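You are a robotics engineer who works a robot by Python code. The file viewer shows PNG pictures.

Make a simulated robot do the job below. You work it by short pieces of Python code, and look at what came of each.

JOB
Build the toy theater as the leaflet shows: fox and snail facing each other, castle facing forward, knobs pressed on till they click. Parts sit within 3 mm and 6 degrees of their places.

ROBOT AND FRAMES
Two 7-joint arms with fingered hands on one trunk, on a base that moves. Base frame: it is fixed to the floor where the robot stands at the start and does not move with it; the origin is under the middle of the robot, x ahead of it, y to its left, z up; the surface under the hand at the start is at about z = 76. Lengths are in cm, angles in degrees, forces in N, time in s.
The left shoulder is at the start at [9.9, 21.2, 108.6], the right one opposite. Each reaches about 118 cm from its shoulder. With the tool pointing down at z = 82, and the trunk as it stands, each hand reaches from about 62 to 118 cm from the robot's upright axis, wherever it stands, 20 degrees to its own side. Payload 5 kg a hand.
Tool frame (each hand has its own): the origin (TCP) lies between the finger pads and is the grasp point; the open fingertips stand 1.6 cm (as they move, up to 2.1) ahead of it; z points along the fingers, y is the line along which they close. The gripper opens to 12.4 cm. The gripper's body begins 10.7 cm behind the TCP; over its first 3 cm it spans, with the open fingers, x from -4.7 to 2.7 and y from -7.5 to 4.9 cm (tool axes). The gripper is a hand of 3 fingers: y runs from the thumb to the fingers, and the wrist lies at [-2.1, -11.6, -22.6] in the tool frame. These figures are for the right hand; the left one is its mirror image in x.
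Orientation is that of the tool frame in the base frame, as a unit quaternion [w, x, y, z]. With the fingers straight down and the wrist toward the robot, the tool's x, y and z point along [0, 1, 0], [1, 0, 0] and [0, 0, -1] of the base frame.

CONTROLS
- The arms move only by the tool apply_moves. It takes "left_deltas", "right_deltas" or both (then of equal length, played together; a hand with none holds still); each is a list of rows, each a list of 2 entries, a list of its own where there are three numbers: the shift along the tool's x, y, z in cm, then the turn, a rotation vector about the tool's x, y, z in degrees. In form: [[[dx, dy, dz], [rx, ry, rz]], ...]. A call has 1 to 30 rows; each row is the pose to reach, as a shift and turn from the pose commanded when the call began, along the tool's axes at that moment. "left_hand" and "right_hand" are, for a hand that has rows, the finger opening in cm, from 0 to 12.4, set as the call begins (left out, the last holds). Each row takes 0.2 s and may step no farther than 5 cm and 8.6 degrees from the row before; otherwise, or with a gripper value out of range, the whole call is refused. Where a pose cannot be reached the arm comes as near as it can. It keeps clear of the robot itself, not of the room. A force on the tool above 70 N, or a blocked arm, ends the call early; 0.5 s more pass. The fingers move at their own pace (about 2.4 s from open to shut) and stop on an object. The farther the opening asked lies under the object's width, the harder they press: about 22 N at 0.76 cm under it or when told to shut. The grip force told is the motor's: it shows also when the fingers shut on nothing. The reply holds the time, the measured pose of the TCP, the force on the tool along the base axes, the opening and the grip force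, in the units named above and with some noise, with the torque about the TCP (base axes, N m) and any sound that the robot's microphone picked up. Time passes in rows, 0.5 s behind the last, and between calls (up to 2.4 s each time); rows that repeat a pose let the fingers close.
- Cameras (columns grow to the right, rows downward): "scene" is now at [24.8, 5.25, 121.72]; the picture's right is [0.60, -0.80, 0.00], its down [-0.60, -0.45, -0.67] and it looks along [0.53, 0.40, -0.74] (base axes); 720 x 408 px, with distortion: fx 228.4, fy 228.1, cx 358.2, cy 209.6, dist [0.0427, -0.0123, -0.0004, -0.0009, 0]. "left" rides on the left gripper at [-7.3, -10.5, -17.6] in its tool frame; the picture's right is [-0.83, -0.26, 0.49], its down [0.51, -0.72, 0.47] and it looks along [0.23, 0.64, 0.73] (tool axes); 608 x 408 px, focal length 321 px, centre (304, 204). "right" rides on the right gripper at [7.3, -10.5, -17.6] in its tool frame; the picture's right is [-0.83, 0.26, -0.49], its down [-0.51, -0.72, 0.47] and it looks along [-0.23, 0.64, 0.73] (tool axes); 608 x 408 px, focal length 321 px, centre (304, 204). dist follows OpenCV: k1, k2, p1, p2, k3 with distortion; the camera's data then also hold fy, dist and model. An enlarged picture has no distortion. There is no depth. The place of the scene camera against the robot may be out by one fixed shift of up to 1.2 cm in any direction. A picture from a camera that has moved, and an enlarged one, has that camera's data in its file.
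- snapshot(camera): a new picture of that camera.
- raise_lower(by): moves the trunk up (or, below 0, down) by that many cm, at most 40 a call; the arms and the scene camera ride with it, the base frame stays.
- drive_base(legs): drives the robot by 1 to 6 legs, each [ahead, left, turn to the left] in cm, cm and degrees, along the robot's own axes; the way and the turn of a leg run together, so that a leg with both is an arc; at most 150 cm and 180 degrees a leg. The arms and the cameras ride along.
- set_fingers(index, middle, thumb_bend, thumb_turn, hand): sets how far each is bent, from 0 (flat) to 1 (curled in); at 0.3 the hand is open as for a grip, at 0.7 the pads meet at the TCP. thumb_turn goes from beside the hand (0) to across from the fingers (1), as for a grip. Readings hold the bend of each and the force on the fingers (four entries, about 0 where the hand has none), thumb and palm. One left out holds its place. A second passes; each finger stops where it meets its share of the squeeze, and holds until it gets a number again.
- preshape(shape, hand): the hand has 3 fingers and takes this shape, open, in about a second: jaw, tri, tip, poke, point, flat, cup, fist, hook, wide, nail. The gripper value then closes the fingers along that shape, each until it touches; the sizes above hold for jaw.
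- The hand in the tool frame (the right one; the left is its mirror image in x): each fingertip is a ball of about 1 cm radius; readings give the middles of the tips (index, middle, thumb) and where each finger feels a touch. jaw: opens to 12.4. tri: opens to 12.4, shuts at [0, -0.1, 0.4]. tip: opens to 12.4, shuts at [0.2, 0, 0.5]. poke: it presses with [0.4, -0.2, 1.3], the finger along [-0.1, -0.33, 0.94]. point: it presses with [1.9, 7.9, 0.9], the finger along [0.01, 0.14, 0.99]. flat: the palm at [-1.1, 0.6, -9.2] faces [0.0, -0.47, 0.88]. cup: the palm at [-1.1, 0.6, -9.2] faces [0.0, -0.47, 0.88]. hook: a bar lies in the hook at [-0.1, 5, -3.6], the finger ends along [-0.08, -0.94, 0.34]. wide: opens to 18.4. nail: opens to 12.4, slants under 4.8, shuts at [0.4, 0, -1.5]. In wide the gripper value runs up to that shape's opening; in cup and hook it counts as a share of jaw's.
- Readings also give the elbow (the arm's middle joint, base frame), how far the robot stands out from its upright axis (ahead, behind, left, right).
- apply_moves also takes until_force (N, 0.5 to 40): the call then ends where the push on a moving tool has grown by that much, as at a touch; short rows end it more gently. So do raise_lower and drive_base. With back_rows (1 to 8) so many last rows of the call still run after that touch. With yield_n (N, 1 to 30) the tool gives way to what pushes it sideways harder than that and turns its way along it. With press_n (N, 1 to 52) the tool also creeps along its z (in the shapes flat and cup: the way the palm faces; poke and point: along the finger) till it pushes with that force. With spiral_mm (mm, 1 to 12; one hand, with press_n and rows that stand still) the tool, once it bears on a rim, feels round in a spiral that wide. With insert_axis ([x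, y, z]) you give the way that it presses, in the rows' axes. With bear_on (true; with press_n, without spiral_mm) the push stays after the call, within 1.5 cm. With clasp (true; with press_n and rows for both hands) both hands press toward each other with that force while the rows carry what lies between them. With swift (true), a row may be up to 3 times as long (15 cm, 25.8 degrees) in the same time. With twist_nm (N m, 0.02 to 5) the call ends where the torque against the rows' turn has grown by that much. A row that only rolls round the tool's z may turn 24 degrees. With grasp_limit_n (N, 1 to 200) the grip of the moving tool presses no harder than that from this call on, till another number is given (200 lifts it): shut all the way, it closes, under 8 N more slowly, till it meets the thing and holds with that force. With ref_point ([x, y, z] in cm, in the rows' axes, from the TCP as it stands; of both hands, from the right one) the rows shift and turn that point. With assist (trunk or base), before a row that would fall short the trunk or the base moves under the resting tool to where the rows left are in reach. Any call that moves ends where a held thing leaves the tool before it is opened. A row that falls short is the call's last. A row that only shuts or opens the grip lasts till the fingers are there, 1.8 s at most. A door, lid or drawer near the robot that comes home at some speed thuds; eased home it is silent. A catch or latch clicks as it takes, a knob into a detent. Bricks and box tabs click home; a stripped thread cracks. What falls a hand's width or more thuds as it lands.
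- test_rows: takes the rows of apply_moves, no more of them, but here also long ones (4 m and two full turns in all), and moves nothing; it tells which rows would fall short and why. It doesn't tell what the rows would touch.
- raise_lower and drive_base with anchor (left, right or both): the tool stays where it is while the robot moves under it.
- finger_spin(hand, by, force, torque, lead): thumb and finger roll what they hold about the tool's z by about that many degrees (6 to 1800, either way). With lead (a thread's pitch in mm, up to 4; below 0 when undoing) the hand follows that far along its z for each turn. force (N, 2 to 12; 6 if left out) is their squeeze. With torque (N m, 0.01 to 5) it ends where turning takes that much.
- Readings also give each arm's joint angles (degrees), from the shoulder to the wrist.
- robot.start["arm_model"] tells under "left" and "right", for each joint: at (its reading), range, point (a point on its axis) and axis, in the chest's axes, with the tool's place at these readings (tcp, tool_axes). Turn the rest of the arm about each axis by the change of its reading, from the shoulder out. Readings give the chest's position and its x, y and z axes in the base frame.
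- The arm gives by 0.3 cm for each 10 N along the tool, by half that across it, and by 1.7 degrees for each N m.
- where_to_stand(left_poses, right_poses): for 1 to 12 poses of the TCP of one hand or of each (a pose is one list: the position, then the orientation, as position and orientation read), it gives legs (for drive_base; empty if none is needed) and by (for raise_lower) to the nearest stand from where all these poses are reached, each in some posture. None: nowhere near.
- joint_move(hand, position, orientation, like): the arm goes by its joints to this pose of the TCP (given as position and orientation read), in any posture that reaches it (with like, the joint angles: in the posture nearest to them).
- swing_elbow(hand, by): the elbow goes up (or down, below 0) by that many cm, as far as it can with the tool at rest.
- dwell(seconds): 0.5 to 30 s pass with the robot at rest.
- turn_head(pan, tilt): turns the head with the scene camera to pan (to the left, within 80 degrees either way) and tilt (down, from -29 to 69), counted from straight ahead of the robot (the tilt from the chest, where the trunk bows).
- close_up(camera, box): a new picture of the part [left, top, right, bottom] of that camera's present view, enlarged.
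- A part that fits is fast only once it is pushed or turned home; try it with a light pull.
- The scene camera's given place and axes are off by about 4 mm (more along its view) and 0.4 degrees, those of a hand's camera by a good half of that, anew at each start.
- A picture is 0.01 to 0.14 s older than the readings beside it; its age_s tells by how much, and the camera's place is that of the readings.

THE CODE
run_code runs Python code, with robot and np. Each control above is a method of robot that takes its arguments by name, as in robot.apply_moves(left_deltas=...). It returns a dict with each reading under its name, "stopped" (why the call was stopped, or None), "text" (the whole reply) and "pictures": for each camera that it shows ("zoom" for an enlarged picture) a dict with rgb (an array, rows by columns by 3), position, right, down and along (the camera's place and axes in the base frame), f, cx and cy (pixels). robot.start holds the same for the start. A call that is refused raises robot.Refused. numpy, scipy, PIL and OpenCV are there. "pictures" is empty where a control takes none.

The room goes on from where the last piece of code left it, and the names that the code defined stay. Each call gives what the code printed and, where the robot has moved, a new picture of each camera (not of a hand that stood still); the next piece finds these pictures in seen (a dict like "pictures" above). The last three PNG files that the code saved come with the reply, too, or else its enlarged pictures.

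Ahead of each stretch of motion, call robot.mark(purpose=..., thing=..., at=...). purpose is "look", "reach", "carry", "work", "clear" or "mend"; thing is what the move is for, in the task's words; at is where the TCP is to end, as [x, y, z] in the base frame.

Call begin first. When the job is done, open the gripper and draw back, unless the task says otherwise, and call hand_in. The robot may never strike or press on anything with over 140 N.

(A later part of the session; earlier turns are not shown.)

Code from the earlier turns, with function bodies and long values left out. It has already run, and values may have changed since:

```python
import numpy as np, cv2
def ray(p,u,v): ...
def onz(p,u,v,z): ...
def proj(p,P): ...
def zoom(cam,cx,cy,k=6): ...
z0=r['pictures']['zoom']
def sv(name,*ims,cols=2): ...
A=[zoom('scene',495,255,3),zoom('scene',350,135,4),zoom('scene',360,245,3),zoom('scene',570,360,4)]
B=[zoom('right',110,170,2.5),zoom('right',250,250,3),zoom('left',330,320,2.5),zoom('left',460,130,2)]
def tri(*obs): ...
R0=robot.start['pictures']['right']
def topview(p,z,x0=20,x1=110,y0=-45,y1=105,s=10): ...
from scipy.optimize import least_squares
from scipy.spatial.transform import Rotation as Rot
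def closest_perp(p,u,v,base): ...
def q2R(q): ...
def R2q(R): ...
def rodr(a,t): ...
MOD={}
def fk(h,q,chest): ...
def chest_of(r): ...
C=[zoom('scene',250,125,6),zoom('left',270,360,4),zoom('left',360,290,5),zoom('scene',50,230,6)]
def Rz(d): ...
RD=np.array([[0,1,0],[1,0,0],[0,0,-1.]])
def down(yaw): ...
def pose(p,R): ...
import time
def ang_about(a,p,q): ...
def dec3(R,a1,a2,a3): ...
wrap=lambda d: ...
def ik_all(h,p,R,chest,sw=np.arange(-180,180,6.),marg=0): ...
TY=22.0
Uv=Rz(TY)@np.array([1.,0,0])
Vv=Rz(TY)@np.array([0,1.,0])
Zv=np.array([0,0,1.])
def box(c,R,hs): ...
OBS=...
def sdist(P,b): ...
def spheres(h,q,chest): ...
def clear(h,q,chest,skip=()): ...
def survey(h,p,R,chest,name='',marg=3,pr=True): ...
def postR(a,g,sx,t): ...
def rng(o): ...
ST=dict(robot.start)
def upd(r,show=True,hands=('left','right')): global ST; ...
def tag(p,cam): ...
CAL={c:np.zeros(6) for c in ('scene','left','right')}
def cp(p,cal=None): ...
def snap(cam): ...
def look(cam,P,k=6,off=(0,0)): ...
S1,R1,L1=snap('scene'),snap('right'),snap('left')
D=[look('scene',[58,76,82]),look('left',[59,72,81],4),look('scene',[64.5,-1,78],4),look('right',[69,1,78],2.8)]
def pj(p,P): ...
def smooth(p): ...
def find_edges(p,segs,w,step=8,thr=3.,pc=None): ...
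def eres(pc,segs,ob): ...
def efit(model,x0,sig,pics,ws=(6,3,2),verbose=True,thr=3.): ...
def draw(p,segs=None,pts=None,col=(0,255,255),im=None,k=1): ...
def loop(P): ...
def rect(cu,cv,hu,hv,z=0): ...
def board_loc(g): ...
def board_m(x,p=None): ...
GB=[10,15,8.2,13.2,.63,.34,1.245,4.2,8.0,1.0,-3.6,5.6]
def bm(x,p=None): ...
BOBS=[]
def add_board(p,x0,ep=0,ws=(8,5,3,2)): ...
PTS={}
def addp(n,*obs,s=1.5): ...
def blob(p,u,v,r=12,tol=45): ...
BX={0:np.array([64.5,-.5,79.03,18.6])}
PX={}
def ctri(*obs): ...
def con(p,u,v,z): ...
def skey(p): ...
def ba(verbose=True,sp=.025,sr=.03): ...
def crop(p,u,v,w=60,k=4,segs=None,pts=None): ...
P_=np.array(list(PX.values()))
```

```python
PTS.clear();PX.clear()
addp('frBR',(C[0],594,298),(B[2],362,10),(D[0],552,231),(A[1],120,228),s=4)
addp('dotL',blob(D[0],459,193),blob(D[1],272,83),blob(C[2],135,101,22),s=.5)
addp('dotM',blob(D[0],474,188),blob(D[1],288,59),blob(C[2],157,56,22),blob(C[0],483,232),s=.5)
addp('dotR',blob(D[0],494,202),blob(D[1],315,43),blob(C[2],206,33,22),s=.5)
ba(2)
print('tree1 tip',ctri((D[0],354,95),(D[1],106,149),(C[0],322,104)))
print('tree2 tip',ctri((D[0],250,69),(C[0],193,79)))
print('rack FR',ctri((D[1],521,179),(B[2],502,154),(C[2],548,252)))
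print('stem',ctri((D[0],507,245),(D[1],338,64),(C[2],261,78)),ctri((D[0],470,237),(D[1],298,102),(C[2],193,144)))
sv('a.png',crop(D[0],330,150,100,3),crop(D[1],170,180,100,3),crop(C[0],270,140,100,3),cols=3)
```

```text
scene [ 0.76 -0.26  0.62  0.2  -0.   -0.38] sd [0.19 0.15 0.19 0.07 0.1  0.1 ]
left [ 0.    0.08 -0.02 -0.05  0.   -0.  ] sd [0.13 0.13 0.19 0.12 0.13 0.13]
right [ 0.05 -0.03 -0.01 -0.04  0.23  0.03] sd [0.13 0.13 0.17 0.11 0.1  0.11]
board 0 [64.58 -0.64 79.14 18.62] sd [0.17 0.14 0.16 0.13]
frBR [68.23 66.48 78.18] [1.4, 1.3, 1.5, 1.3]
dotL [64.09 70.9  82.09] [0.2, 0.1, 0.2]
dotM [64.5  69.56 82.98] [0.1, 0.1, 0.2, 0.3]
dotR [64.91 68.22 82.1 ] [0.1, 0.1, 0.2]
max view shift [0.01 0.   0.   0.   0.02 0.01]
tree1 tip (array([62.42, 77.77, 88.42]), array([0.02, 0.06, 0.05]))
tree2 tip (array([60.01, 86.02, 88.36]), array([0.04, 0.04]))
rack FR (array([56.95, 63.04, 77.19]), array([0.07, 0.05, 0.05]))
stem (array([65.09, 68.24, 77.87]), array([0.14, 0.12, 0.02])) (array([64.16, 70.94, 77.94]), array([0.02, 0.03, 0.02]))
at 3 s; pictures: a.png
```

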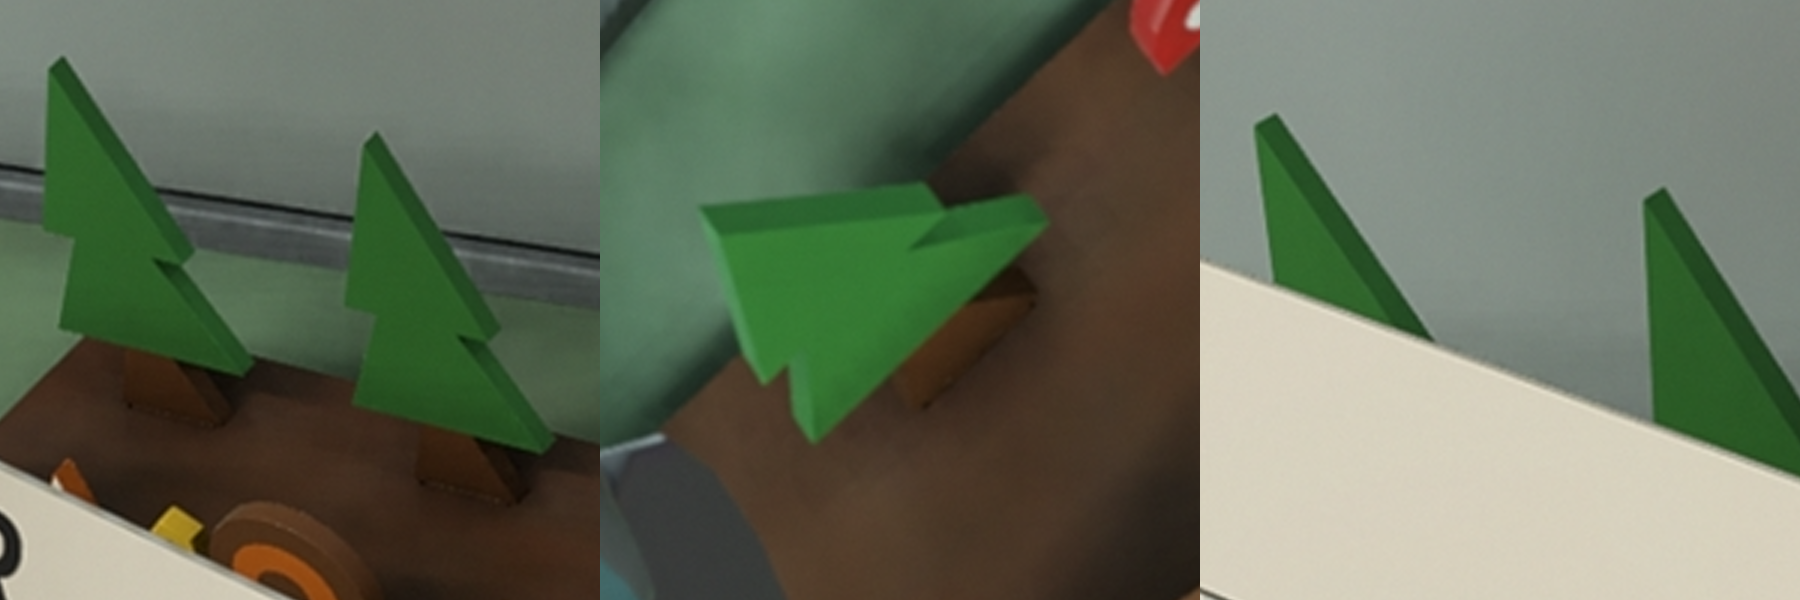

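```python
from scipy.spatial.transform import Slerp
def cur(h): return np.array(ST[h+'_position'],float),q2R(ST[h+'_orientation'])
def angd(Ra,Rb): return np.degrees(Rot.from_matrix(Ra.T@Rb).magnitude())
def path(h,wps,v=4.,w=7.,blend=2.,start=None,n=None):
    """wps: (p,R[,speed]) ; returns poses, one for each row"""
    P=[start or cur(h)];T=[0.]
    for wp in wps:
        p=np.array(wp[0],float);R=wp[1] if wp[1] is not None else P[-1][1];vv=wp[2] if len(wp)>2 else v
        T.append(T[-1]+max(np.linalg.norm(p-P[-1][0])/vv,angd(P[-1][1],R)/w,1e-3));P.append((p,R))
    T=np.array(T);pp=np.array([a for a,_ in P]);sl=Slerp(T,Rot.from_matrix([b for _,b in P]))
    N=max(int(np.ceil(T[-1]+blend-1e-6)),1,n or 0);out=[]
    for t in np.linspace(0,T[-1]+blend,N+1)[1:]:
        ts=np.clip(t-np.linspace(0,blend,9),0,T[-1])
        out.append((np.array([np.interp(ts,T,pp[:,k]).mean() for k in range(3)]),sl(ts).mean().as_matrix()))
    return out
def rows_of(h,poses,start=None):
    p0,R0_=start or cur(h)
    return [[np.round(R0_.T@(p-p0),4).tolist(),np.round(Rot.from_matrix(R0_.T@R).as_rotvec(degrees=True),3).tolist()] for p,R in poses]
def play(left=None,right=None,show=True,test=False,**kw):
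    n=max(len(left or []),len(right or []));a={}
    for h,ps in (('left',left),('right',right)):
        if ps: a[h+'_deltas']=rows_of(h,list(ps)+[ps[-1]]*(n-len(ps)))
    if test: return robot.test_rows(**a)['text']
    r=upd(robot.apply_moves(**a,**kw),show,[h for h,ps in (('left',left),('right',right)) if ps])
    if show:
        for h,ps in (('left',left),('right',right)):
            if ps: print('  err',h,cur(h)[0]-ps[-1][0],Rot.from_matrix(cur(h)[1]@ps[-1][1].T).as_rotvec(degrees=True),'psi',psi_of(h),'clear',clear(h,ST[h+'_joint angles'],chest_of(ST)))
    return r
def go(h,*wps,grip=None,v=4.,w=7.,blend=2.,hold=0,**kw):
    ps=path(h,wps,v,w,blend);ps+= [ps[-1]]*hold
    if grip is not None: kw[h+'_hand']=grip
    return play(**{h:ps},**kw)
def psi_of(h,q=None,ch=None):
    _,_,pts,_=fk(h,ST[h+'_joint angles'] if q is None else q,ch or chest_of(ST));S,E,W=pts[1],pts[3],pts[5];n=(W-S)/np.linalg.norm(W-S)
    return round(float(np.degrees(ang_about(n,-Zv,E-S)))*(1 if h=='left' else -1))
def jsim(h,q1,q0=None,n=21,pr=True):
    q0=np.array(ST[h+'_joint angles'] if q0 is None else q0);ch=chest_of(ST);o=[]
    for s in np.linspace(0,1,n):
        q=q0+(np.array(q1)-q0)*s;o.append((np.round(fk(h,q,ch)[0],1),clear(h,q,ch)))
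    if pr: print('min',min(x[1] for x in o),[x[0].tolist() for x in o[::4]])
    return o
OBS['leaf']=box(OBS['leaf'][0],OBS['leaf'][1],OBS['leaf'][2])
lbl=con(z0,241,254,76.2);lbr=con(z0,457,400,76.2)
print(lbl,lbr,ctri((z0,225,20),(S1,216,158)),ctri((z0,494,118),(C[0],531,259),(D[0],627,392)))
ch=chest_of(ST);RY=16.6
MUSH=np.array([64.85,69.68,78.])
for z in (95,82.8):
    print(z)
    for psi,q,c in survey('left',[64.85,69.5,z],down(RY),ch,pr=False):
        if q[5]<0 and psi in (42,60,72,84,96,108,120): print(psi,np.round(q),c)
print('slot')
for psi,q,c in survey('left',[65.5,-.3,84],down(18.6),ch,pr=False):
    if q[5]<0 and psi in (42,60,72,84,96,108,120): print(psi,np.round(q),c)
print(psi_of('left'),psi_of('right'))
```

```text
[24.94 75.44 76.2 ] [29.94 33.11 76.2 ] (array([ 39.8,  76. , 102.7]), array([0.12, 0.12])) (array([ 44.57,  34.5 , 102.63]), array([0.03, 0.03, 0.  ]))
95
42.0 [ 29.  49.  19.  93.  43. -78.   5.] (3.2, 'fore-leaf')
60.0 [ 24.  61.  10.  93.  52. -68.  15.] (6.4, 'fore-leaf')
72.0 [ 21.  69.   4.  93.  57. -61.  21.] (8.6, 'fore-leaf')
84.0 [ 22.  78.  -5.  93.  62. -53.  26.] (10.6, 'fore-leaf')
96.0 [ 41.  86. -33.  93.  67. -45.  31.] (11.2, 'hand-wall')
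108.0 [-22.  96.  22.  93.  71. -36.  36.] (11.2, 'hand-wall')
120.0 [-11. 104.   3.  93.  75. -28.  41.] (11.2, 'hand-wall')
82.8
42.0 [ 26.  43.  17.  87.  39. -67.   2.] (-5.2, 'fore-leaf')
60.0 [ 22.  55.   6.  87.  47. -58.  12.] (-3.3, 'fore-leaf')
72.0 [ 22.  63.  -3.  87.  52. -52.  19.] (-1.7, 'fore-leaf')
84.0 [ 25.  71. -14.  87.  56. -45.  26.] (0.0, 'fore-leaf')
96.0 [ 37.  78. -35.  87.  59. -38.  32.] (1.8, 'fore-leaf')
108.0 [ 77.  82. -84.  87.  61. -30.  40.] (3.2, 'fore-leaf')
120.0 [-57. 101.  42.  87.  61. -23.  49.] (4.5, 'fore-leaf')
120.0 [ 123.   79. -138.   87.   61.  -23.   49.] (4.5, 'fore-leaf')
slot
42.0 [  54.   20.  -54.  109.    3. -101.   70.] (-0.8, 'upper-leaf')
60.0 [ 67.  26. -70. 109.  16. -99.  86.] (-3.1, 'fore-leaf')
72.0 [ 78.  28. -83. 109.  23. -95.  95.] (-1.7, 'fore-leaf')
84.0 [ 88.  29. -95. 109.  30. -91. 104.] (4.3, 'fore-leaf')
96.0 [  99.   27. -108.  109.   36.  -85.  113.] (10.6, 'fore-leaf')
108.0 [ 108.   23. -119.  109.   42.  -79.  121.] (15.5, 'hand-table')
120.0 [ 116.   18. -129.  109.   46.  -72.  128.] (15.5, 'hand-table')
45 49
at 3 s; pictures: none, as the robot has not moved
```

```python
bl,br,tl,tr=np.array([24.9,75.6,76.2]),np.array([29.9,33.4,76.2]),np.array([39.7,76.6,102.7]),np.array([44.6,34.4,102.7])
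ey=(bl-br)/np.linalg.norm(bl-br);ez=(tl-bl);ez-=ey*(ez@ey);ez/=np.linalg.norm(ez)
OBS['leaf']=box((bl+br+tl+tr)/4,np.stack([np.cross(ey,ez),ey,ez],1),[.3,21.3,15.2])
OBS['table']=box(67.3*Uv+10*Vv+73*Zv,Rz(TY),[33,65,3])
def draw_arm(p,k=2):
    im=draw(p,k=k);pc=cp(p);s=p['st']
    for h in ('left','right'):
        P,r,nm=spheres(h,s[h+'_joint angles'],chest_of(s))
        for c,rr in zip(P,r):
            d=c-pc['position'];L=np.linalg.norm(d);d/=L
            if d@pc['along']<.3 or L<rr*1.2: continue
            a=np.cross(d,Zv);a/=np.linalg.norm(a);b=np.cross(d,a);t=np.linspace(0,6.283,25)[:-1];al=np.arcsin(rr/L)
            Q=pc['position']+d*np.cos(al)+np.sin(al)*(np.cos(t)[:,None]*a+np.sin(t)[:,None]*b)
            if ((Q-pc['position'])@pc['along']).min()>.35: draw(p,loop(Q),im=im,k=k)
    return im
sv('a.png',draw_arm(S1))
print('legs',con(S1,243,331,0),con(S1,460,392,0))
print('table corners',con(S1,594,391,76),con(S1,533,205,76),con(S1,158,251,76),con(D[0],125,107,76),con(S1,200,291,76))
print('wall',ctri((R1,304,211),(S1,533,205)))
```

```text
legs [ 8.97 79.58  0.  ] [ 57.23 -29.13   0.  ]
table corners [ 56.2  -36.02  76.  ] [114.03 -13.03  76.  ] [11.64 85.51 76.  ] [ 59.44 107.36  76.  ] [12.71 60.65 76.  ]
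wall (array([116.55, -12.25,  73.48]), array([1.43, 1.43]))
at 3 s; pictures: a.png
```

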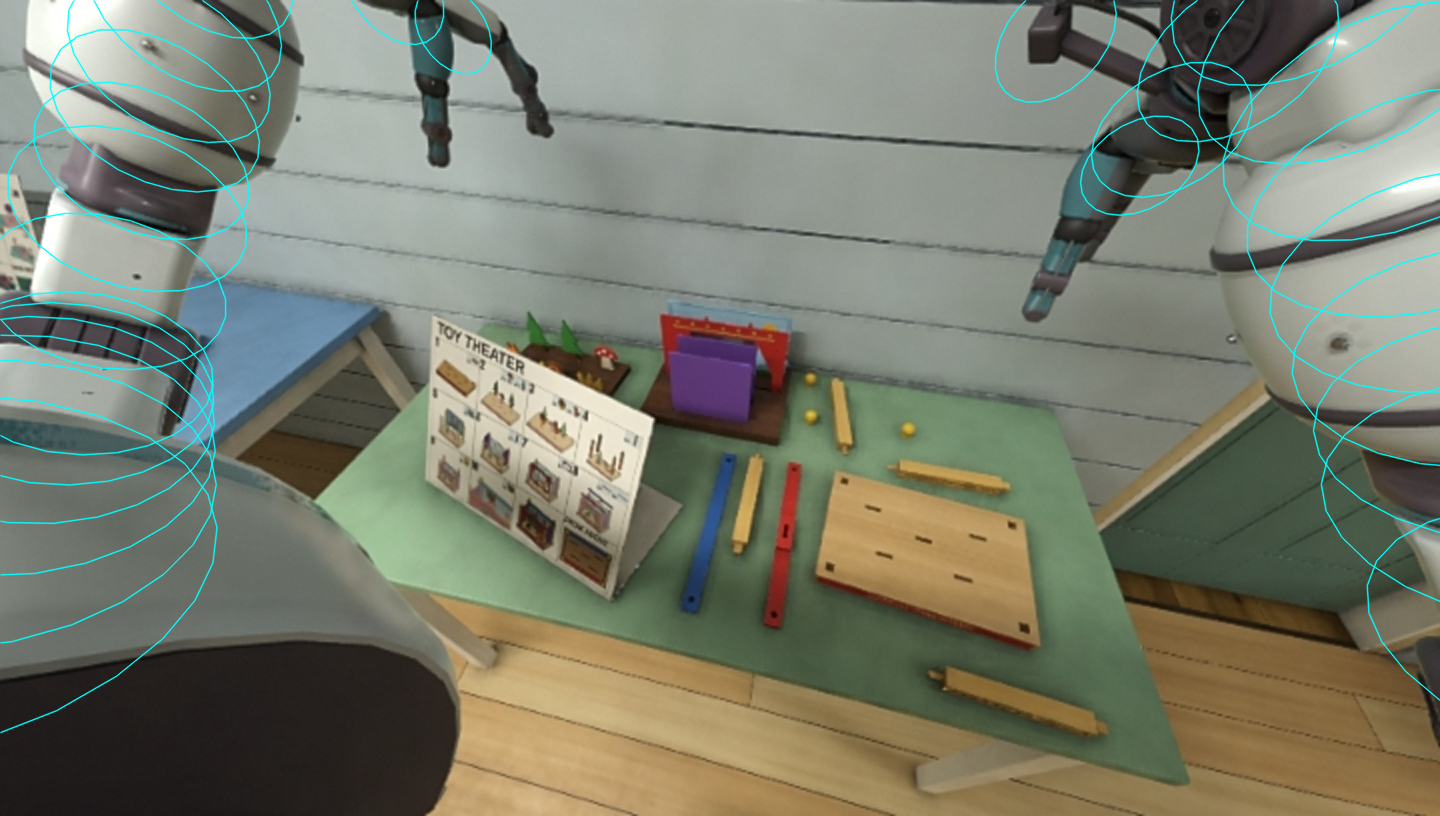

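```python
def spheres(h,q,chest):
    t,R,pts,ax=fk(h,q,chest);S,E,W=pts[1],pts[3],pts[5];sx=1 if h=='right' else -1
    P=[];r=[];nm=[];F=pts[4];d=(F-W)/np.linalg.norm(F-W)
    for f in np.linspace(.3,1,6): P.append(S+(E-S)*f);r.append(7);nm.append('upper')
    P.append((E+F)/2);r.append(5.5);nm.append('fore')
    for s,rr in ((30,5),(26,5.6),(22,6.5),(18,6.5),(14,6.3),(10,5.8),(5,5.3),(0,5)): P.append(W+d*s);r.append(rr);nm.append('fore' if s else 'wrist')
    for c,rr,n_ in [([-1.8,-8.3,-18.2],4,'hand'),([-1.2,-4.5,-13.5],4,'hand'),([-1,0,-10],3.5,'hand'),([7.5,-11.1,-18.3],2.5,'cam')]:
        P.append(t+R@(np.array(c)*[sx,1,1]));r.append(rr);nm.append(n_)
    return np.array(P),np.array(r),nm
OBS['wall']=box(112*Uv+100*Zv,Rz(TY),[10,200,100])
OBS['panels']=box([70.5,45,85],Rz(TY),[6,12.5,9.5])
ru=Rz(RY)@[1.,0,0];rv=Rz(RY)@[0,1.,0]
FIG={'mush':MUSH,'tree1':MUSH+8.5*rv,'tree2':MUSH+17*rv,'crown':MUSH-7*ru,'snail':MUSH-7*ru+8.5*rv,'fox':MUSH-7*ru+17*rv}
def lean(yaw,l,flip=False):
    # wrist leans to the left by l degrees
    return Rz(yaw)@Rot.from_euler('x',-l,degrees=True).as_matrix()@Rz(180*flip)@RD
def chest_at(x,y,hd,dz=0):
    c=chest_of(ST);return (Rz(hd)@(c[0]+[-.25*dz,0,dz])+[x,y,0],Rz(hd)@c[1])
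def tab(h,p,R,ch,psis=(48,72,90,108,120)):
    s=ik_all(h,p,R,ch,sw=np.array(psis,float),marg=4);o={}
    for psi,q in s:
        c=clear(h,q,ch)[0]
        if q[1]<90: o.setdefault(psi,[]).append((c,q))
    return ' '.join('%5.1f'%o[k][0][0] if k in o else '    -' for k in psis)
for b in [(0,0,0,0),(0,0,20,0),(0,15,20,0),(2,22,10,0),(6,10,10,6)]:
    ch=chest_at(*b);print(b)
    for n in ('mush','tree1','tree2','snail','fox','crown'):
        p=FIG[n]+Zv*(4.6 if n in('mush','tree1','tree2','fox') else 3)
        print('  %6s'%n,' | '.join(tab('left',p,lean(RY,l,f),ch) for l,f in((0,0),(30,0),(0,1))))
    for n,p in (('treeR',[71.1,-6.9,83.6]),('snail',[59.4,3.5,82])):
        print('  %6s'%n,' | '.join(tab('left',p,lean(18.6,l,f),ch) for l,f in((0,0),(30,0),(0,1))))
```

```text
(0, 0, 0, 0)
    mush  -5.6  -3.1  -0.4   2.1   3.6 |  -5.6  -5.2  -4.1  -2.3  -1.0 |     -     -     -  -0.6  -0.6
   tree1  -4.3  -2.6  -0.7   1.3   2.6 |  -3.4  -1.1   0.1   1.1   1.6 |     -     -     -     -     -
   tree2  -3.1  -0.8   0.8   2.3   3.2 |   1.2   3.3   4.3   5.0   5.3 |     -     -     -     -     -
   snail  -5.0  -4.1  -3.2  -2.2     - |  -0.9   1.0   1.4   1.6   1.6 |     -     -   3.2   5.6   5.6
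     fox  -1.2   0.0   0.8   1.4     - |   4.1   4.1   4.1   4.1   4.1 |     -     -   4.6   4.8   4.8
   crown  -4.9  -4.1  -3.0  -1.9     - |  -4.7  -5.4  -5.5  -5.4  -5.4 |     -     -   3.5   6.4   6.4
   treeR  -1.8  -1.2   8.7  14.1  14.1 |  -2.1  -3.6   4.9  12.3  12.3 |   7.9   9.0  12.9  14.1  14.1
   snail   0.5  -1.8   4.8  12.4  12.5 |   1.3  -1.3  -2.0   2.2   5.7 |     -  -1.2   7.3  12.5  12.5
(0, 0, 20, 0)
    mush  -5.2  -2.8  -0.4   1.9   3.2 |  -5.1  -5.2  -4.0  -2.4  -1.3 |     -     -     -     -     -
   tree1  -3.9  -2.3  -0.7   1.1   2.3 |  -3.1  -1.3  -0.4   0.4   0.8 |     -     -     -     -     -
   tree2  -2.6  -0.7   0.7   1.9   2.7 |     -     -     -     -     - |     -     -     -     -     -
   snail  -4.9  -4.0  -3.2  -2.3  -1.7 |  -0.5   1.1   1.4   1.6   1.6 |     -     -     -     -     -
     fox  -0.9   0.2   0.8   1.4   1.4 |   4.1   4.1   4.1   4.1   4.1 |     -     -     -     -     -
   crown  -4.9  -4.0  -3.0  -1.9  -1.2 |  -4.9  -5.5  -5.5  -5.4  -5.4 |     -     -   3.9   6.1   6.4
   treeR   3.5   2.1   8.4  14.1  14.1 |   2.0   0.4   4.6  11.5  12.3 |     -     -     -     -     -
   snail   4.1   1.4   4.8  11.7  12.5 |   2.8   0.7   0.3   3.0   6.0 |     -   1.5   7.1  12.5  12.5
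(0, 15, 20, 0)
    mush  -6.0  -3.5  -0.5   2.7   4.2 |  -5.3  -3.5  -2.4  -0.8   0.2 |     -     -  -0.6  -0.6  -0.6
   tree1  -4.7  -2.7  -0.5   1.8   3.2 |   0.7   3.1   3.9   4.5   4.8 |     -     -     -  -1.4  -1.4
   tree2  -0.2   2.0   3.5   4.7   5.1 |   6.7   9.2   9.5   9.5   9.5 |     -     -     -     -     -
   snail  -5.0  -4.3  -3.3  -2.2  -1.5 |   1.7   2.1   2.1   2.1   2.1 |     -     -   3.0   5.6   5.6
     fox   0.2   1.4   1.4   1.4   1.4 |   4.1   4.1   4.1   4.1   4.1 |     -     -     -   4.8   4.8
   crown  -4.7  -3.9  -2.8  -1.5  -0.7 |  -4.8  -4.8  -4.4  -4.2  -4.3 |     -     -   3.9   6.4   6.4
   treeR     -     -     -     -     - |  -1.6  -1.9   4.9  11.6  12.2 |     -     -     -     -     -
   snail   0.1  -0.9   5.2  11.9  12.5 |  -1.8  -3.5  -2.4   2.8   6.2 |  -1.1   2.0   7.2  12.5     -
(2, 22, 10, 0)
    mush  -6.2  -3.8  -0.3   3.3   5.1 |  -4.1  -1.9  -0.7   0.8   1.8 |     -     -  -0.6  -0.6  -0.6
   tree1  -4.9  -2.1   0.3   2.7   4.0 |   2.2   4.6   5.6   6.1   6.3 |     -     -  -1.4  -1.4  -1.4
   tree2   1.0   3.3   4.8   5.6   6.0 |   8.4   9.5   9.5   9.5   9.5 |     -     -  -2.2  -2.2  -2.2
   snail  -5.2  -4.5  -3.4  -2.1  -1.3 |   2.1   2.1   2.1   2.1   2.1 |     -     -   4.6   5.6   5.6
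     fox   0.6   1.4   1.4   1.4     - |   4.1   4.1   4.1   4.1   4.1 |     -     -   4.8   4.8   4.8
   crown  -4.5  -3.8  -2.5  -1.2  -0.3 |  -4.6  -4.1  -3.6  -3.4  -3.5 |     -     -   4.9   6.4   6.4
   treeR  -2.5   1.6   8.6     -     - |  -5.5  -1.9   6.8  12.2  12.2 |     -     -     -     -     -
   snail  -4.8  -1.7   7.0  12.5  12.5 |  -5.1  -6.0  -1.6   4.1   7.1 |  -5.6   1.7   8.3  12.5  12.5
(6, 10, 10, 6)
    mush  -5.2  -2.6   0.2   3.1   4.7 |  -4.9  -4.9  -3.0  -1.0   0.3 |     -     -  -0.6  -0.6  -0.6
   tree1  -4.2  -2.2  -0.1   2.1   3.6 |  -1.2   1.6   2.7   3.6   4.2 |     -     -  -1.4  -1.4  -1.4
   tree2  -1.5   1.0   2.8   4.4   5.0 |   4.4   7.2   8.4   9.2   9.5 |     -  -2.2  -2.2  -2.2  -2.2
   snail  -4.8  -3.9  -3.0  -2.0  -1.3 |   0.4   1.9   2.1   2.1   2.1 |     -     -   4.3   5.6   5.6
     fox  -0.5   0.9   1.4   1.4   1.4 |   4.1   4.1   4.1   4.1   4.1 |     -     -   4.8   4.8   4.8
   crown  -4.9  -3.8  -2.6  -1.4  -0.6 |  -5.0  -5.5  -5.1  -4.8  -4.8 |     -     -   5.4   6.4   6.4
   treeR  -2.1   3.4  12.0  14.1  14.1 |  -2.8   0.0   8.5  12.3  12.2 |     -  14.0  14.0     -     -
   snail  -0.7   0.2   8.0  12.5  12.5 |  -1.1  -3.8  -1.4   4.3   7.6 |  -3.4   3.2  11.0  12.5  12.5
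at 3 s; pictures: none, as the robot has not moved
```

```python
def marg(h,q): r_=MOD[h]['rng'];return float(min((q-r_[:,0]).min(),(r_[:,1]-q).min()))
def score(h,p,R,ch,psis=(105.,117.),ret=False):
    best=(-99,None,None)
    for psi,q in ik_all(h,p,R,ch,sw=np.array(psis)):
        if q[1]>90 or q[0]<20: continue
        s=min(clear(h,q,ch)[0]*4,marg(h,q),80-q[1],q[3]-25)
        if s>best[0]: best=(s,psi,q)
    return best if ret else best[0]
KP={'mush':(FIG['mush']+4.8*Zv,lean(RY,0)),'tree1':(FIG['tree1']+6.5*Zv,lean(RY,0)),'tree2':(FIG['tree2']+6.5*Zv,lean(RY,0)),
 'tree2up':(FIG['tree2']+20*Zv,lean(RY,0)),'mushup':(FIG['mush']+24*Zv,lean(RY,0)),
 'snail':(FIG['snail']+3.2*Zv,lean(RY,0,1)),'fox':(FIG['fox']+4*Zv,lean(RY,30)),'crown':(FIG['crown']+2*Zv,lean(RY,0,1)),
 'treeR':([71.1,-6.9,85.5],lean(18.6,0)),'treeRup':([71.1,-6.9,96],lean(18.6,0)),'snailS':([59.4,3.5,82],lean(18.6,0)),'foxS':([63,-7,83],lean(18.6,30))}
res=[]
t0=time.time()
for u in (0,6,12):
  for v in (-5,0,5,10,15,20):
    for hd in (10,20,30,40):
      for dz in (-6,0,6):
        xy=u*Uv+v*Vv;ch=chest_at(xy[0],xy[1],hd,dz);ss=[]
        for k,(p,R) in KP.items():
            ss.append(score('left',p,R,ch))
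            if ss[-1]<0: break
        res.append((min(ss),u,v,hd,dz,np.round(ss).astype(int).tolist()))
res.sort(key=lambda x:-x[0])
print(list(KP));[print(x) for x in res[:14]];print(time.time()-t0)
```

```text
['mush', 'tree1', 'tree2', 'tree2up', 'mushup', 'snail', 'fox', 'crown', 'treeR', 'treeRup', 'snailS', 'foxS']
(11.847292395960267, 6, -5, 20, 0, [13, 16, 17, 12, 13, 13, 15, 17, 21, 23, 25, 24])
(np.float64(11.286924280075823), 6, 0, 20, 0, [14, 16, 17, 11, 15, 15, 13, 18, 15, 18, 27, 25])
(10.84082373436604, 12, 0, 20, 6, [16, 16, 14, 11, 11, 20, 12, 23, 13, 15, 21, 18])
(10.194852798435363, 12, -5, 30, -6, [12, 14, 17, 16, 19, 14, 16, 17, 10, 12, 18, 21])
(10.180957251479526, 0, 5, 20, -6, [12, 14, 18, 17, 23, 10, 15, 13, 12, 13, 26, 25])
(9.943581276990585, 6, -5, 30, -6, [11, 13, 15, 23, 25, 10, 17, 13, 12, 14, 24, 25])
(9.677392352872573, 12, -5, 30, 0, [14, 16, 18, 18, 21, 16, 17, 19, 10, 12, 22, 22])
(9.657985829490258, 6, 5, 20, 0, [14, 17, 18, 12, 18, 16, 12, 19, 10, 12, 22, 22])
(np.float64(8.96789525453758), 6, -5, 20, -6, [12, 14, 13, 9, 12, 12, 9, 16, 22, 24, 20, 22])
(np.float64(8.44480331883841), 12, -5, 20, 6, [16, 14, 13, 10, 8, 19, 14, 22, 18, 21, 20, 18])
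(8.412820310809309, 6, 5, 20, 6, [16, 18, 22, 18, 20, 11, 17, 19, 8, 11, 22, 21])
(np.float64(8.060505364374876), 0, 0, 20, -6, [11, 13, 16, 17, 20, 8, 16, 12, 17, 19, 31, 30])
(np.float64(7.8222484292751915), 6, 0, 20, -6, [12, 14, 14, 10, 14, 14, 8, 17, 16, 18, 25, 25])
(np.float64(7.695458041190989), 6, 5, 20, -6, [13, 15, 15, 11, 17, 15, 8, 18, 11, 13, 23, 22])
11.216683387756348
at 3 s; pictures: none, as the robot has not moved
```

```python
def bpt(u,v,z=0,ep=None):
    x=BX[max(BX) if ep is None else ep];return x[:3]+Rz(x[3])@np.array([u,v,z],float)
BY=BX[0][3];bu=Rz(BY)@np.array([1.,0,0]);bv=Rz(BY)@np.array([0,1.,0])
HL={'BL':(8.2,13.2),'BR':(8.2,-13.2),'FR':(-8.2,-13.2),'FL':(-8.2,13.2)}
GA={'FL':-bv,'FR':bu,'BR':bv,'BL':-bu}
zt=78.3
PE={'P2':(con(A[0],278,31,zt),con(A[0],490,61,zt)),
    'P4':((con(A[3],129,115,zt)+con(A[3],130,176,zt))/2,(con(A[3],609,255,zt)+con(A[3],637,328,zt))/2),
    'P3':(con(A[2],387,49,zt),con(A[2],344,206,zt)),
    'P1':(con(B[0],286,358,zt),con(B[0],292,67,zt))}
xy=8*Uv-2*Vv;ch=chest_at(xy[0],xy[1],22,0);print(xy)
print([ (k,round(score('left',p,R,ch))) for k,(p,R) in KP.items()])
def rng2(h,p,R):
    o=[x for x in survey(h,p,R,ch,pr=False) if x[1][1]<90 and -40<x[0]];return rng(o)
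for h in ('right','left'):
  for sx in (1,-1):
    for t in (15,45):
        s=''
        for k,(a,b) in PE.items():
            ax=(a-b)/np.linalg.norm(a-b);p=b+ax*10;p[2]=77.5
            s+=' %s:%s'%(k,rng2(h,p,postR(ax,-Zv,sx,t)))
        s+=' |'
        for k in HL:
            s+=' %s:%s'%(k,rng2(h,bpt(*HL[k],10),postR(Zv,GA[k],sx,t)))
        print(h,sx,t,s)
for h in ('left','right'):
    for n,p,ys in [('panel back',[78,48,93],[21]),('panel back up',[78,48,115],[21]),('back over',bpt(8.2,0,37),[18.6]),('back in',bpt(8.2,0,16),[18.6]),('front over',bpt(-8.2,0,37),[18.6]),
      ('sideL over',bpt(0,13.2,37),[108.6,-71.4]),('sideL in',bpt(0,13.2,16),[108.6,-71.4]),('sideR over',bpt(0,-13.2,37),[108.6,-71.4]),('sideR in',bpt(0,-13.2,16),[108.6,-71.4]),
      ('blue',[48,29,77],[112,-68]),('red',[54,18,77],[112,-68]),('k1',[88,33,78],[22,70]),('k2',[79,27.5,78],[22,70]),('k3',[87,10,78],[22]),('k4',[9,79,78],[60,90,130])]:
        print(h,n,[(y,rng2(h,p,down(y))) for y in ys])
```

```text
[8.17 1.14 0.  ]
[('mush', 14), ('tree1', 16), ('tree2', 17), ('tree2up', 12), ('mushup', 15), ('snail', 16), ('fox', 13), ('crown', 19), ('treeR', 15), ('treeRup', 17), ('snailS', 26), ('foxS', 24)]
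right 1 15  P2:-24..126 P4:- P3:- P1:-30..132 | BL:66..138 BR:-24..132 FR:-18..84 FL:126..132
right 1 45  P2:-24..132 P4:-30..66 P3:- P1:-30..132 | BL:36..132 BR:-18..114 FR:- FL:96..138
right -1 15  P2:90..138 P4:84..126 P3:0..132 P1:- | BL:- BR:90..138 FR:0..126 FL:-30..0
right -1 45  P2:114..138 P4:96..126 P3:- P1:-18..72,102..132 | BL:120..138 BR:78..126 FR:0..108 FL:-30..0,120..138
left 1 15  P2:-6..24,90..138 P4:-36..36,84..108 P3:114..132 P1:84..138 | BL:- BR:- FR:-36..36,90..108 FL:120..132
left 1 45  P2:-18..18,102..108 P4:-36..48,120..120 P3:- P1:0..30,96..132 | BL:132..138 BR:- FR:-24..30,84..126 FL:90..132
left -1 15  P2:30..126 P4:18..36,84..126 P3:90..138 P1:- | BL:- BR:- FR:- FL:-24..84
left -1 45  P2:-6..18,90..138 P4:-12..30,96..132 P3:120..138 P1:-18..6,102..132 | BL:78..138 BR:- FR:- FL:-24..114
left panel back [(21, '66..132')]
left panel back up [(21, '-24..-24,36..132')]
left back over [(18.6, '72..162')]
left back in [(18.6, '0..24,72..156')]
left front over [(18.6, '90..150')]
left sideL over [(108.6, '114..162'), (-71.4, '48..150')]
left sideL in [(108.6, '102..156'), (-71.4, '66..138')]
left sideR over [(108.6, '-'), (-71.4, '24..168')]
left sideR in [(108.6, '-'), (-71.4, '6..24,66..150')]
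left blue [(112, '-24..-24,114..132'), (-68, '-')]
left red [(112, '90..138'), (-68, '-18..-12')]
left k1 [(22, '-'), (70, '-12..6,84..138')]
left k2 [(22, '-'), (70, '-12..12,84..138')]
left k3 [(22, '0..18,84..138')]
left k4 [(60, '-36..108'), (90, '-36..108'), (130, '-36..114')]
right panel back [(21, '0..144')]
right panel back up [(21, '12..156')]
right back over [(18.6, '54..114')]
right back in [(18.6, '-24..120')]
right front over [(18.6, '-')]
right sideL over [(108.6, '36..120'), (-71.4, '114..150')]
right sideL in [(108.6, '24..126'), (-71.4, '102..144')]
right sideR over [(108.6, '42..90'), (-71.4, '108..114')]
right sideR in [(108.6, '36..108'), (-71.4, '-24..-24,102..120')]
right blue [(112, '-18..132'), (-68, '-')]
right red [(112, '-12..126'), (-68, '90..138')]
right k1 [(22, '-'), (70, '-24..138')]
right k2 [(22, '-18..132'), (70, '-24..132')]
right k3 [(22, '-24..132')]
right k4 [(60, '-'), (90, '-'), (130, '-')]
at 3 s; pictures: none, as the robot has not moved
```

```python
robot.mark(purpose='reach',thing='mushroom',at=[64.9,69.7,83])
r=upd(robot.drive_base(legs=[[8.25,-.4,22]]))
r=upd(robot.turn_head(pan=5,tilt=48),False)
print(ST['robot x, y, heading'],ST['chest position'],ST['chest axes'],ST['head pan, tilt'])
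```

```text
t 5.0 stopped None {}
  left p [32.7, 81.61, 125.84] F [-0.1, -1.1, -0.5] T [0.03, 0.02, 0.01] gap 12.36 gf 0.0 el [-7.49, 66.92, 116.89] q [28.4, 70.1, 35.5, 105.4, 74.4, -99.4, 3.4]
  right p [73.07, 30.89, 120.91] F [0.0, -0.3, 0.6] T [0.0, -0.01, -0.02] gap 12.38 gf 0.1 el [65.51, -9.48, 115.41] q [88.1, 15.2, -46.2, 106.8, 35.5, -115.1, 54.9]
[8.43, 1.08, 22.0] [11.1, 2.36, 131.52] [[0.8706, 0.3498, -0.3459], [-0.3729, 0.9279, 0.0], [0.321, 0.129, 0.9383]] [5.2, 48.1]
at 6 s; pictures: scene, right, left
```

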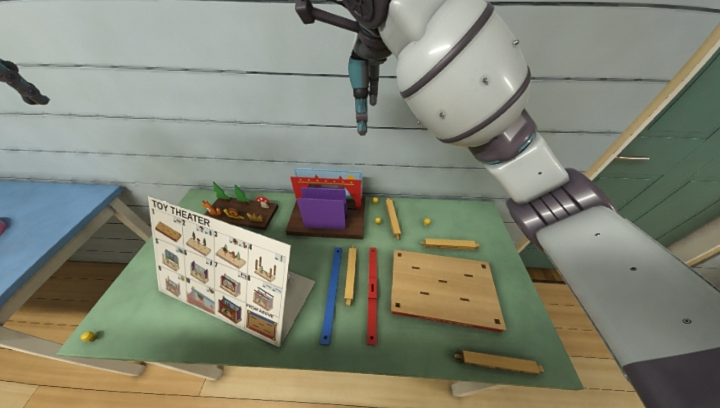

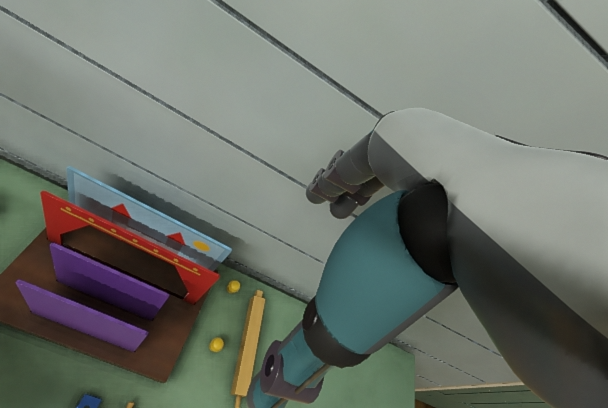

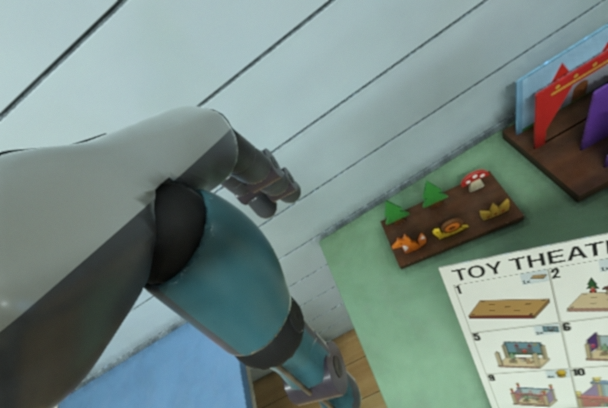

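```python
CAL['scene']=np.r_[CAL['scene'],0,0,0]
def cp(p,cal=None):
    c=(cal or CAL)[p['cam']];M=np.stack([p['right'],p['down'],p['along']],1)
    o=dict(p);o['position']=np.array(p['position'])+M@c[:3]
    if len(c)>6: o['position']=o['position']+Rz(p['st']['robot x, y, heading'][2])@c[6:9]
    M=M@Rot.from_rotvec(np.radians(c[3:6])).as_matrix()
    o['right'],o['down'],o['along']=M.T;return o
S2,R2_,L2=snap('scene'),snap('right'),snap('left')
E=[look('scene',[59,75,81]),look('left',[59,75,81],3.6),look('scene',bpt(0,0),4),look('right',[72,45,86],2)]
x=add_board(E[2],BX[0]);print(BX[0])
P_=np.array([PX[k] for k in PX])
sv('a.png',draw(E[0],pts=P_),draw(E[1],pts=P_),draw(E[2],bm(BX[0])),E[3])
print([pj(cp(E[i]),P_) for i in (0,1)])
```

```text
fit [64.456, -0.698, 79.134, 18.602] [(147, 0.09)]
[64.58 -0.64 79.14 18.62]
[array([[569.9 , 187.95],
       [456.83, 164.09],
       [473.02, 157.09],
       [497.89, 169.81]]), array([[442.91,  60.25],
       [364.96, 101.53],
       [388.52,  81.26],
       [415.76,  77.96]])]
at 6 s; pictures: a.png
```

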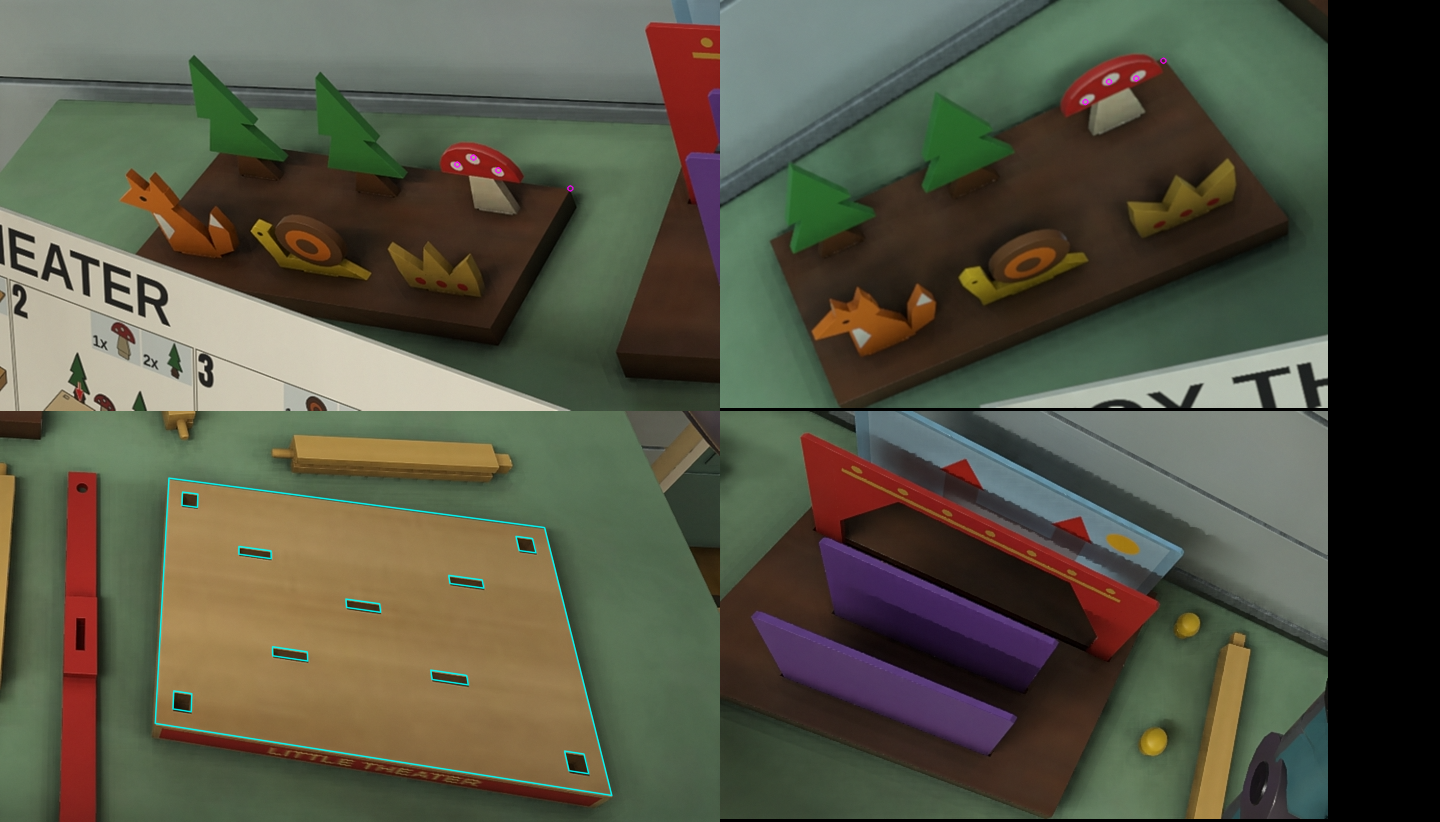

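```python
def ba(verbose=True,sp=.03,sr=.03):
    names=list(PTS);eps=sorted(BX);keys=sorted(set([skey(o[0]) for o in BOBS]+[skey(o[0]) for n in names for o in PTS[n]]));cams=['scene','left','right'];sl={'scene':slice(0,9),'left':slice(9,15),'right':slice(15,21)}
    for n in names:
        if n not in PX: PX[n]=ctri(*PTS[n])[0]
    x0=np.r_[np.concatenate([CAL[c] for c in cams]),np.concatenate([BX[e] for e in eps]),np.concatenate([PX[n] for n in names]) if names else [],np.zeros(6*len(keys))]
    pri=np.array([.3,.3,.4,.3,.3,.3,.6,.6,.6]+[.15,.15,.2,.15,.15,.15]*2);i1=21;i2=i1+4*len(eps);i3=i2+3*len(names)
    def f(x):
        r=[x[:21]/pri,x[i3:]/np.tile([sp]*3+[sr]*3,len(keys))];cache={}
        def cc(p):
            if id(p) not in cache:
                k=keys.index(skey(p));c=x[sl[p['cam']]].copy();c[:6]+=x[i3+6*k:i3+6*k+6];cache[id(p)]=cp(p,{p['cam']:c})
            return cache[id(p)]
        segs={e:bm(x[i1+4*k:i1+4*k+4]) for k,e in enumerate(eps)}
        for p,o,e in BOBS:
            q=eres(cc(p),segs[e],o)/.7;r.append(np.sign(q)*np.sqrt(np.log1p(q*q))*.6)
        for k,n in enumerate(names):
            for p,u,v,s in PTS[n]: r.append((pj(cc(p),x[i2+3*k:i2+3*k+3])-[u,v])/s)
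        r.append([(x[i1+4*k+2]-x[i1+2])/.003 for k in range(len(eps))])
        return np.concatenate(r)
    s=least_squares(f,x0,max_nfev=30);x=s.x;sd=np.sqrt(np.diag(np.linalg.inv(s.jac.T@s.jac)))
    for c in cams:
        CAL[c]=x[sl[c]]
        if verbose: print(c,CAL[c],'sd',sd[sl[c]])
    for k,e in enumerate(eps):
        BX[e]=x[i1+4*k:i1+4*k+4]
        if verbose: print('board',e,BX[e],'sd',sd[i1+4*k:i1+4*k+4])
    for k,n in enumerate(names):
        PX[n]=x[i2+3*k:i2+3*k+3]
        if verbose>1: print(n,PX[n],[round(float(np.linalg.norm(pj(cp(p),PX[n])-[u,v])),1) for p,u,v,s_ in PTS[n]])
    if verbose: print('max view shift',np.abs(x[i3:].reshape(-1,6)).max(0))
def add_dots(p,r=14):
    for n in ('dotL','dotM','dotR'):
        u,v=pj(cp(p),PX[n]);addp(n,blob(p,u,v,r),s=.5)
add_dots(E[0]);add_dots(E[1]);ba(2)
def plane_view(p,o,ex,ey,xr,yr,s=50,grid=1):
    xs=np.arange(xr[0],xr[1],1/s);ys=np.arange(yr[1],yr[0],-1/s);X,Y=np.meshgrid(xs,ys)
    uv=pj(cp(p),np.array(o)+X[...,None]*ex+Y[...,None]*ey).astype(np.float32)
    im=cv2.remap(p['rgb'],uv[...,0],uv[...,1],cv2.INTER_CUBIC);g=im.copy()
    if grid:
        for a in np.arange(np.ceil(xr[0]/grid)*grid,xr[1],grid):
            c=int(round((a-xr[0])*s));g[:,c:c+1]=255;cv2.putText(im,'%g'%a,(c+2,12),0,.4,(255,255,0))
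        for a in np.arange(np.ceil(yr[0]/grid)*grid,yr[1],grid):
            c=int(round((yr[1]-a)*s));g[c:c+1]=255;cv2.putText(im,'%g'%a,(2,c-2),0,.4,(255,255,0))
        im=(im*.7+g*.3).astype(np.uint8)
    return im
o=MUSH-.3*ru
sv('a.png',*[plane_view(p,o-7*k*ru,-rv,Zv,(-22,5),(-1,11 if k==0 else 8),s=32) for k in (0,1) for p in (E[0],E[1])])
```

```text
scene [ 0.4  -0.31  0.52  0.22  0.03 -0.37  0.14 -0.2  -0.04] sd [0.15 0.22 0.26 0.06 0.1  0.1  0.12 0.11 0.32]
left [-0.01  0.09  0.12 -0.13 -0.01  0.02] sd [0.12 0.12 0.15 0.11 0.12 0.1 ]
right [ 0.04 -0.04 -0.11 -0.06  0.23  0.06] sd [0.13 0.12 0.16 0.11 0.1  0.11]
board 0 [64.5  -0.58 79.22 18.58] sd [0.16 0.13 0.15 0.12]
frBR [68.19 66.54 78.26] [1.5, 1.7, 1.3, 1.3]
dotL [64.04 70.94 82.19] [0.3, 0.7, 0.5, 0.4, 0.6]
dotM [64.44 69.6  83.09] [0.3, 0.6, 0.4, 0.5, 0.6, 0.6]
dotR [64.86 68.27 82.18] [0.3, 0.8, 0.4, 0.3, 0.7]
max view shift [0.02 0.01 0.01 0.01 0.02 0.01]
at 6 s; pictures: a.png
```

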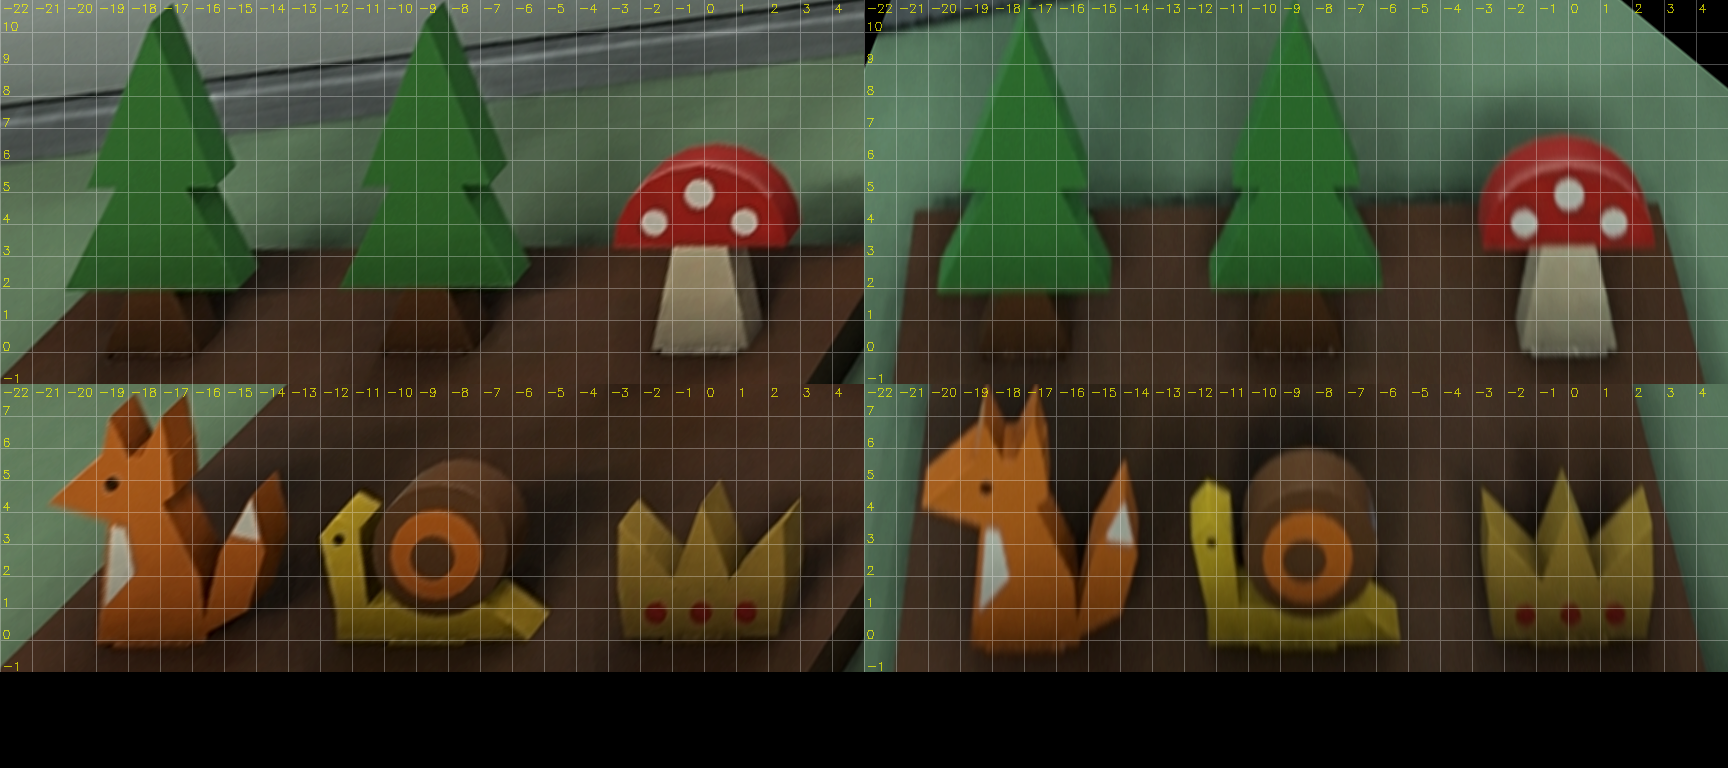

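```python
ch=chest_of(ST)
def sol(h,p,R,psi,near=None,ch=None):
    near=np.array(ST[h+'_joint angles'] if near is None else near)
    s=[q for _,q in ik_all(h,p,R,ch or chest_of(ST),sw=np.array([float(psi)]))]
    return min(s,key=lambda q:np.abs(q-near).sum()) if s else None
pg=MUSH+17*Zv-.2*rv
for z in (17,10,4.8):
    for psi in (105,115,125):
        q=sol('left',MUSH+z*Zv,down(RY),psi);print(z,psi,q if q is None else (np.round(q),clear('left',q,ch)))
q=sol('left',pg,down(RY),115);jsim('left',q)
parkR=(np.array([70,-36,98.]),down(65))
print(rng2('right',*parkR))
print(play(right=path('right',[parkR]),test=True))
```

```text
17 105 (array([-64., 115.,  67.,  95.,  68., -39.,  38.]), (12.2, 'hand-wall'))
17 115 (array([-51., 119.,  48.,  95.,  71., -32.,  42.]), (12.2, 'hand-wall'))
17 125 (array([-43., 125.,  33.,  95.,  73., -25.,  47.]), (12.2, 'hand-wall'))
10 105 (array([ 105.,   63., -108.,   91.,   62.,  -36.,   40.]), (6.3, 'fore-leaf'))
10 115 (array([-62., 120.,  54.,  91.,  64., -29.,  46.]), (7.5, 'fore-leaf'))
10 125 (array([-53., 125.,  39.,  91.,  63., -22.,  54.]), (8.5, 'fore-leaf'))
4.8 105 (array([  98.,   62., -104.,   88.,   58.,  -33.,   41.]), (1.9, 'fore-leaf'))
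4.8 115 (array([ 110.,   59., -122.,   88.,   59.,  -27.,   49.]), (3.2, 'fore-leaf'))
4.8 125 (array([-61., 125.,  43.,  88.,  57., -21.,  58.]), (4.4, 'fore-leaf'))
min (12.2, 'hand-wall') [[32.7, 81.7, 125.8], [35.4, 85.2, 124.5], [41.1, 86.8, 122.1], [49.3, 85.4, 116.9], [58.1, 79.9, 107.8], [64.9, 69.5, 95.0]]
30..90
every row is in reach
right fingertips at the last pose, as now bent (base frame): [[72.2, -29.3, 97.5], [74.5, -30.2, 97.4], [67.0, -42.6, 97.7]]
at 6 s; pictures: scene
```

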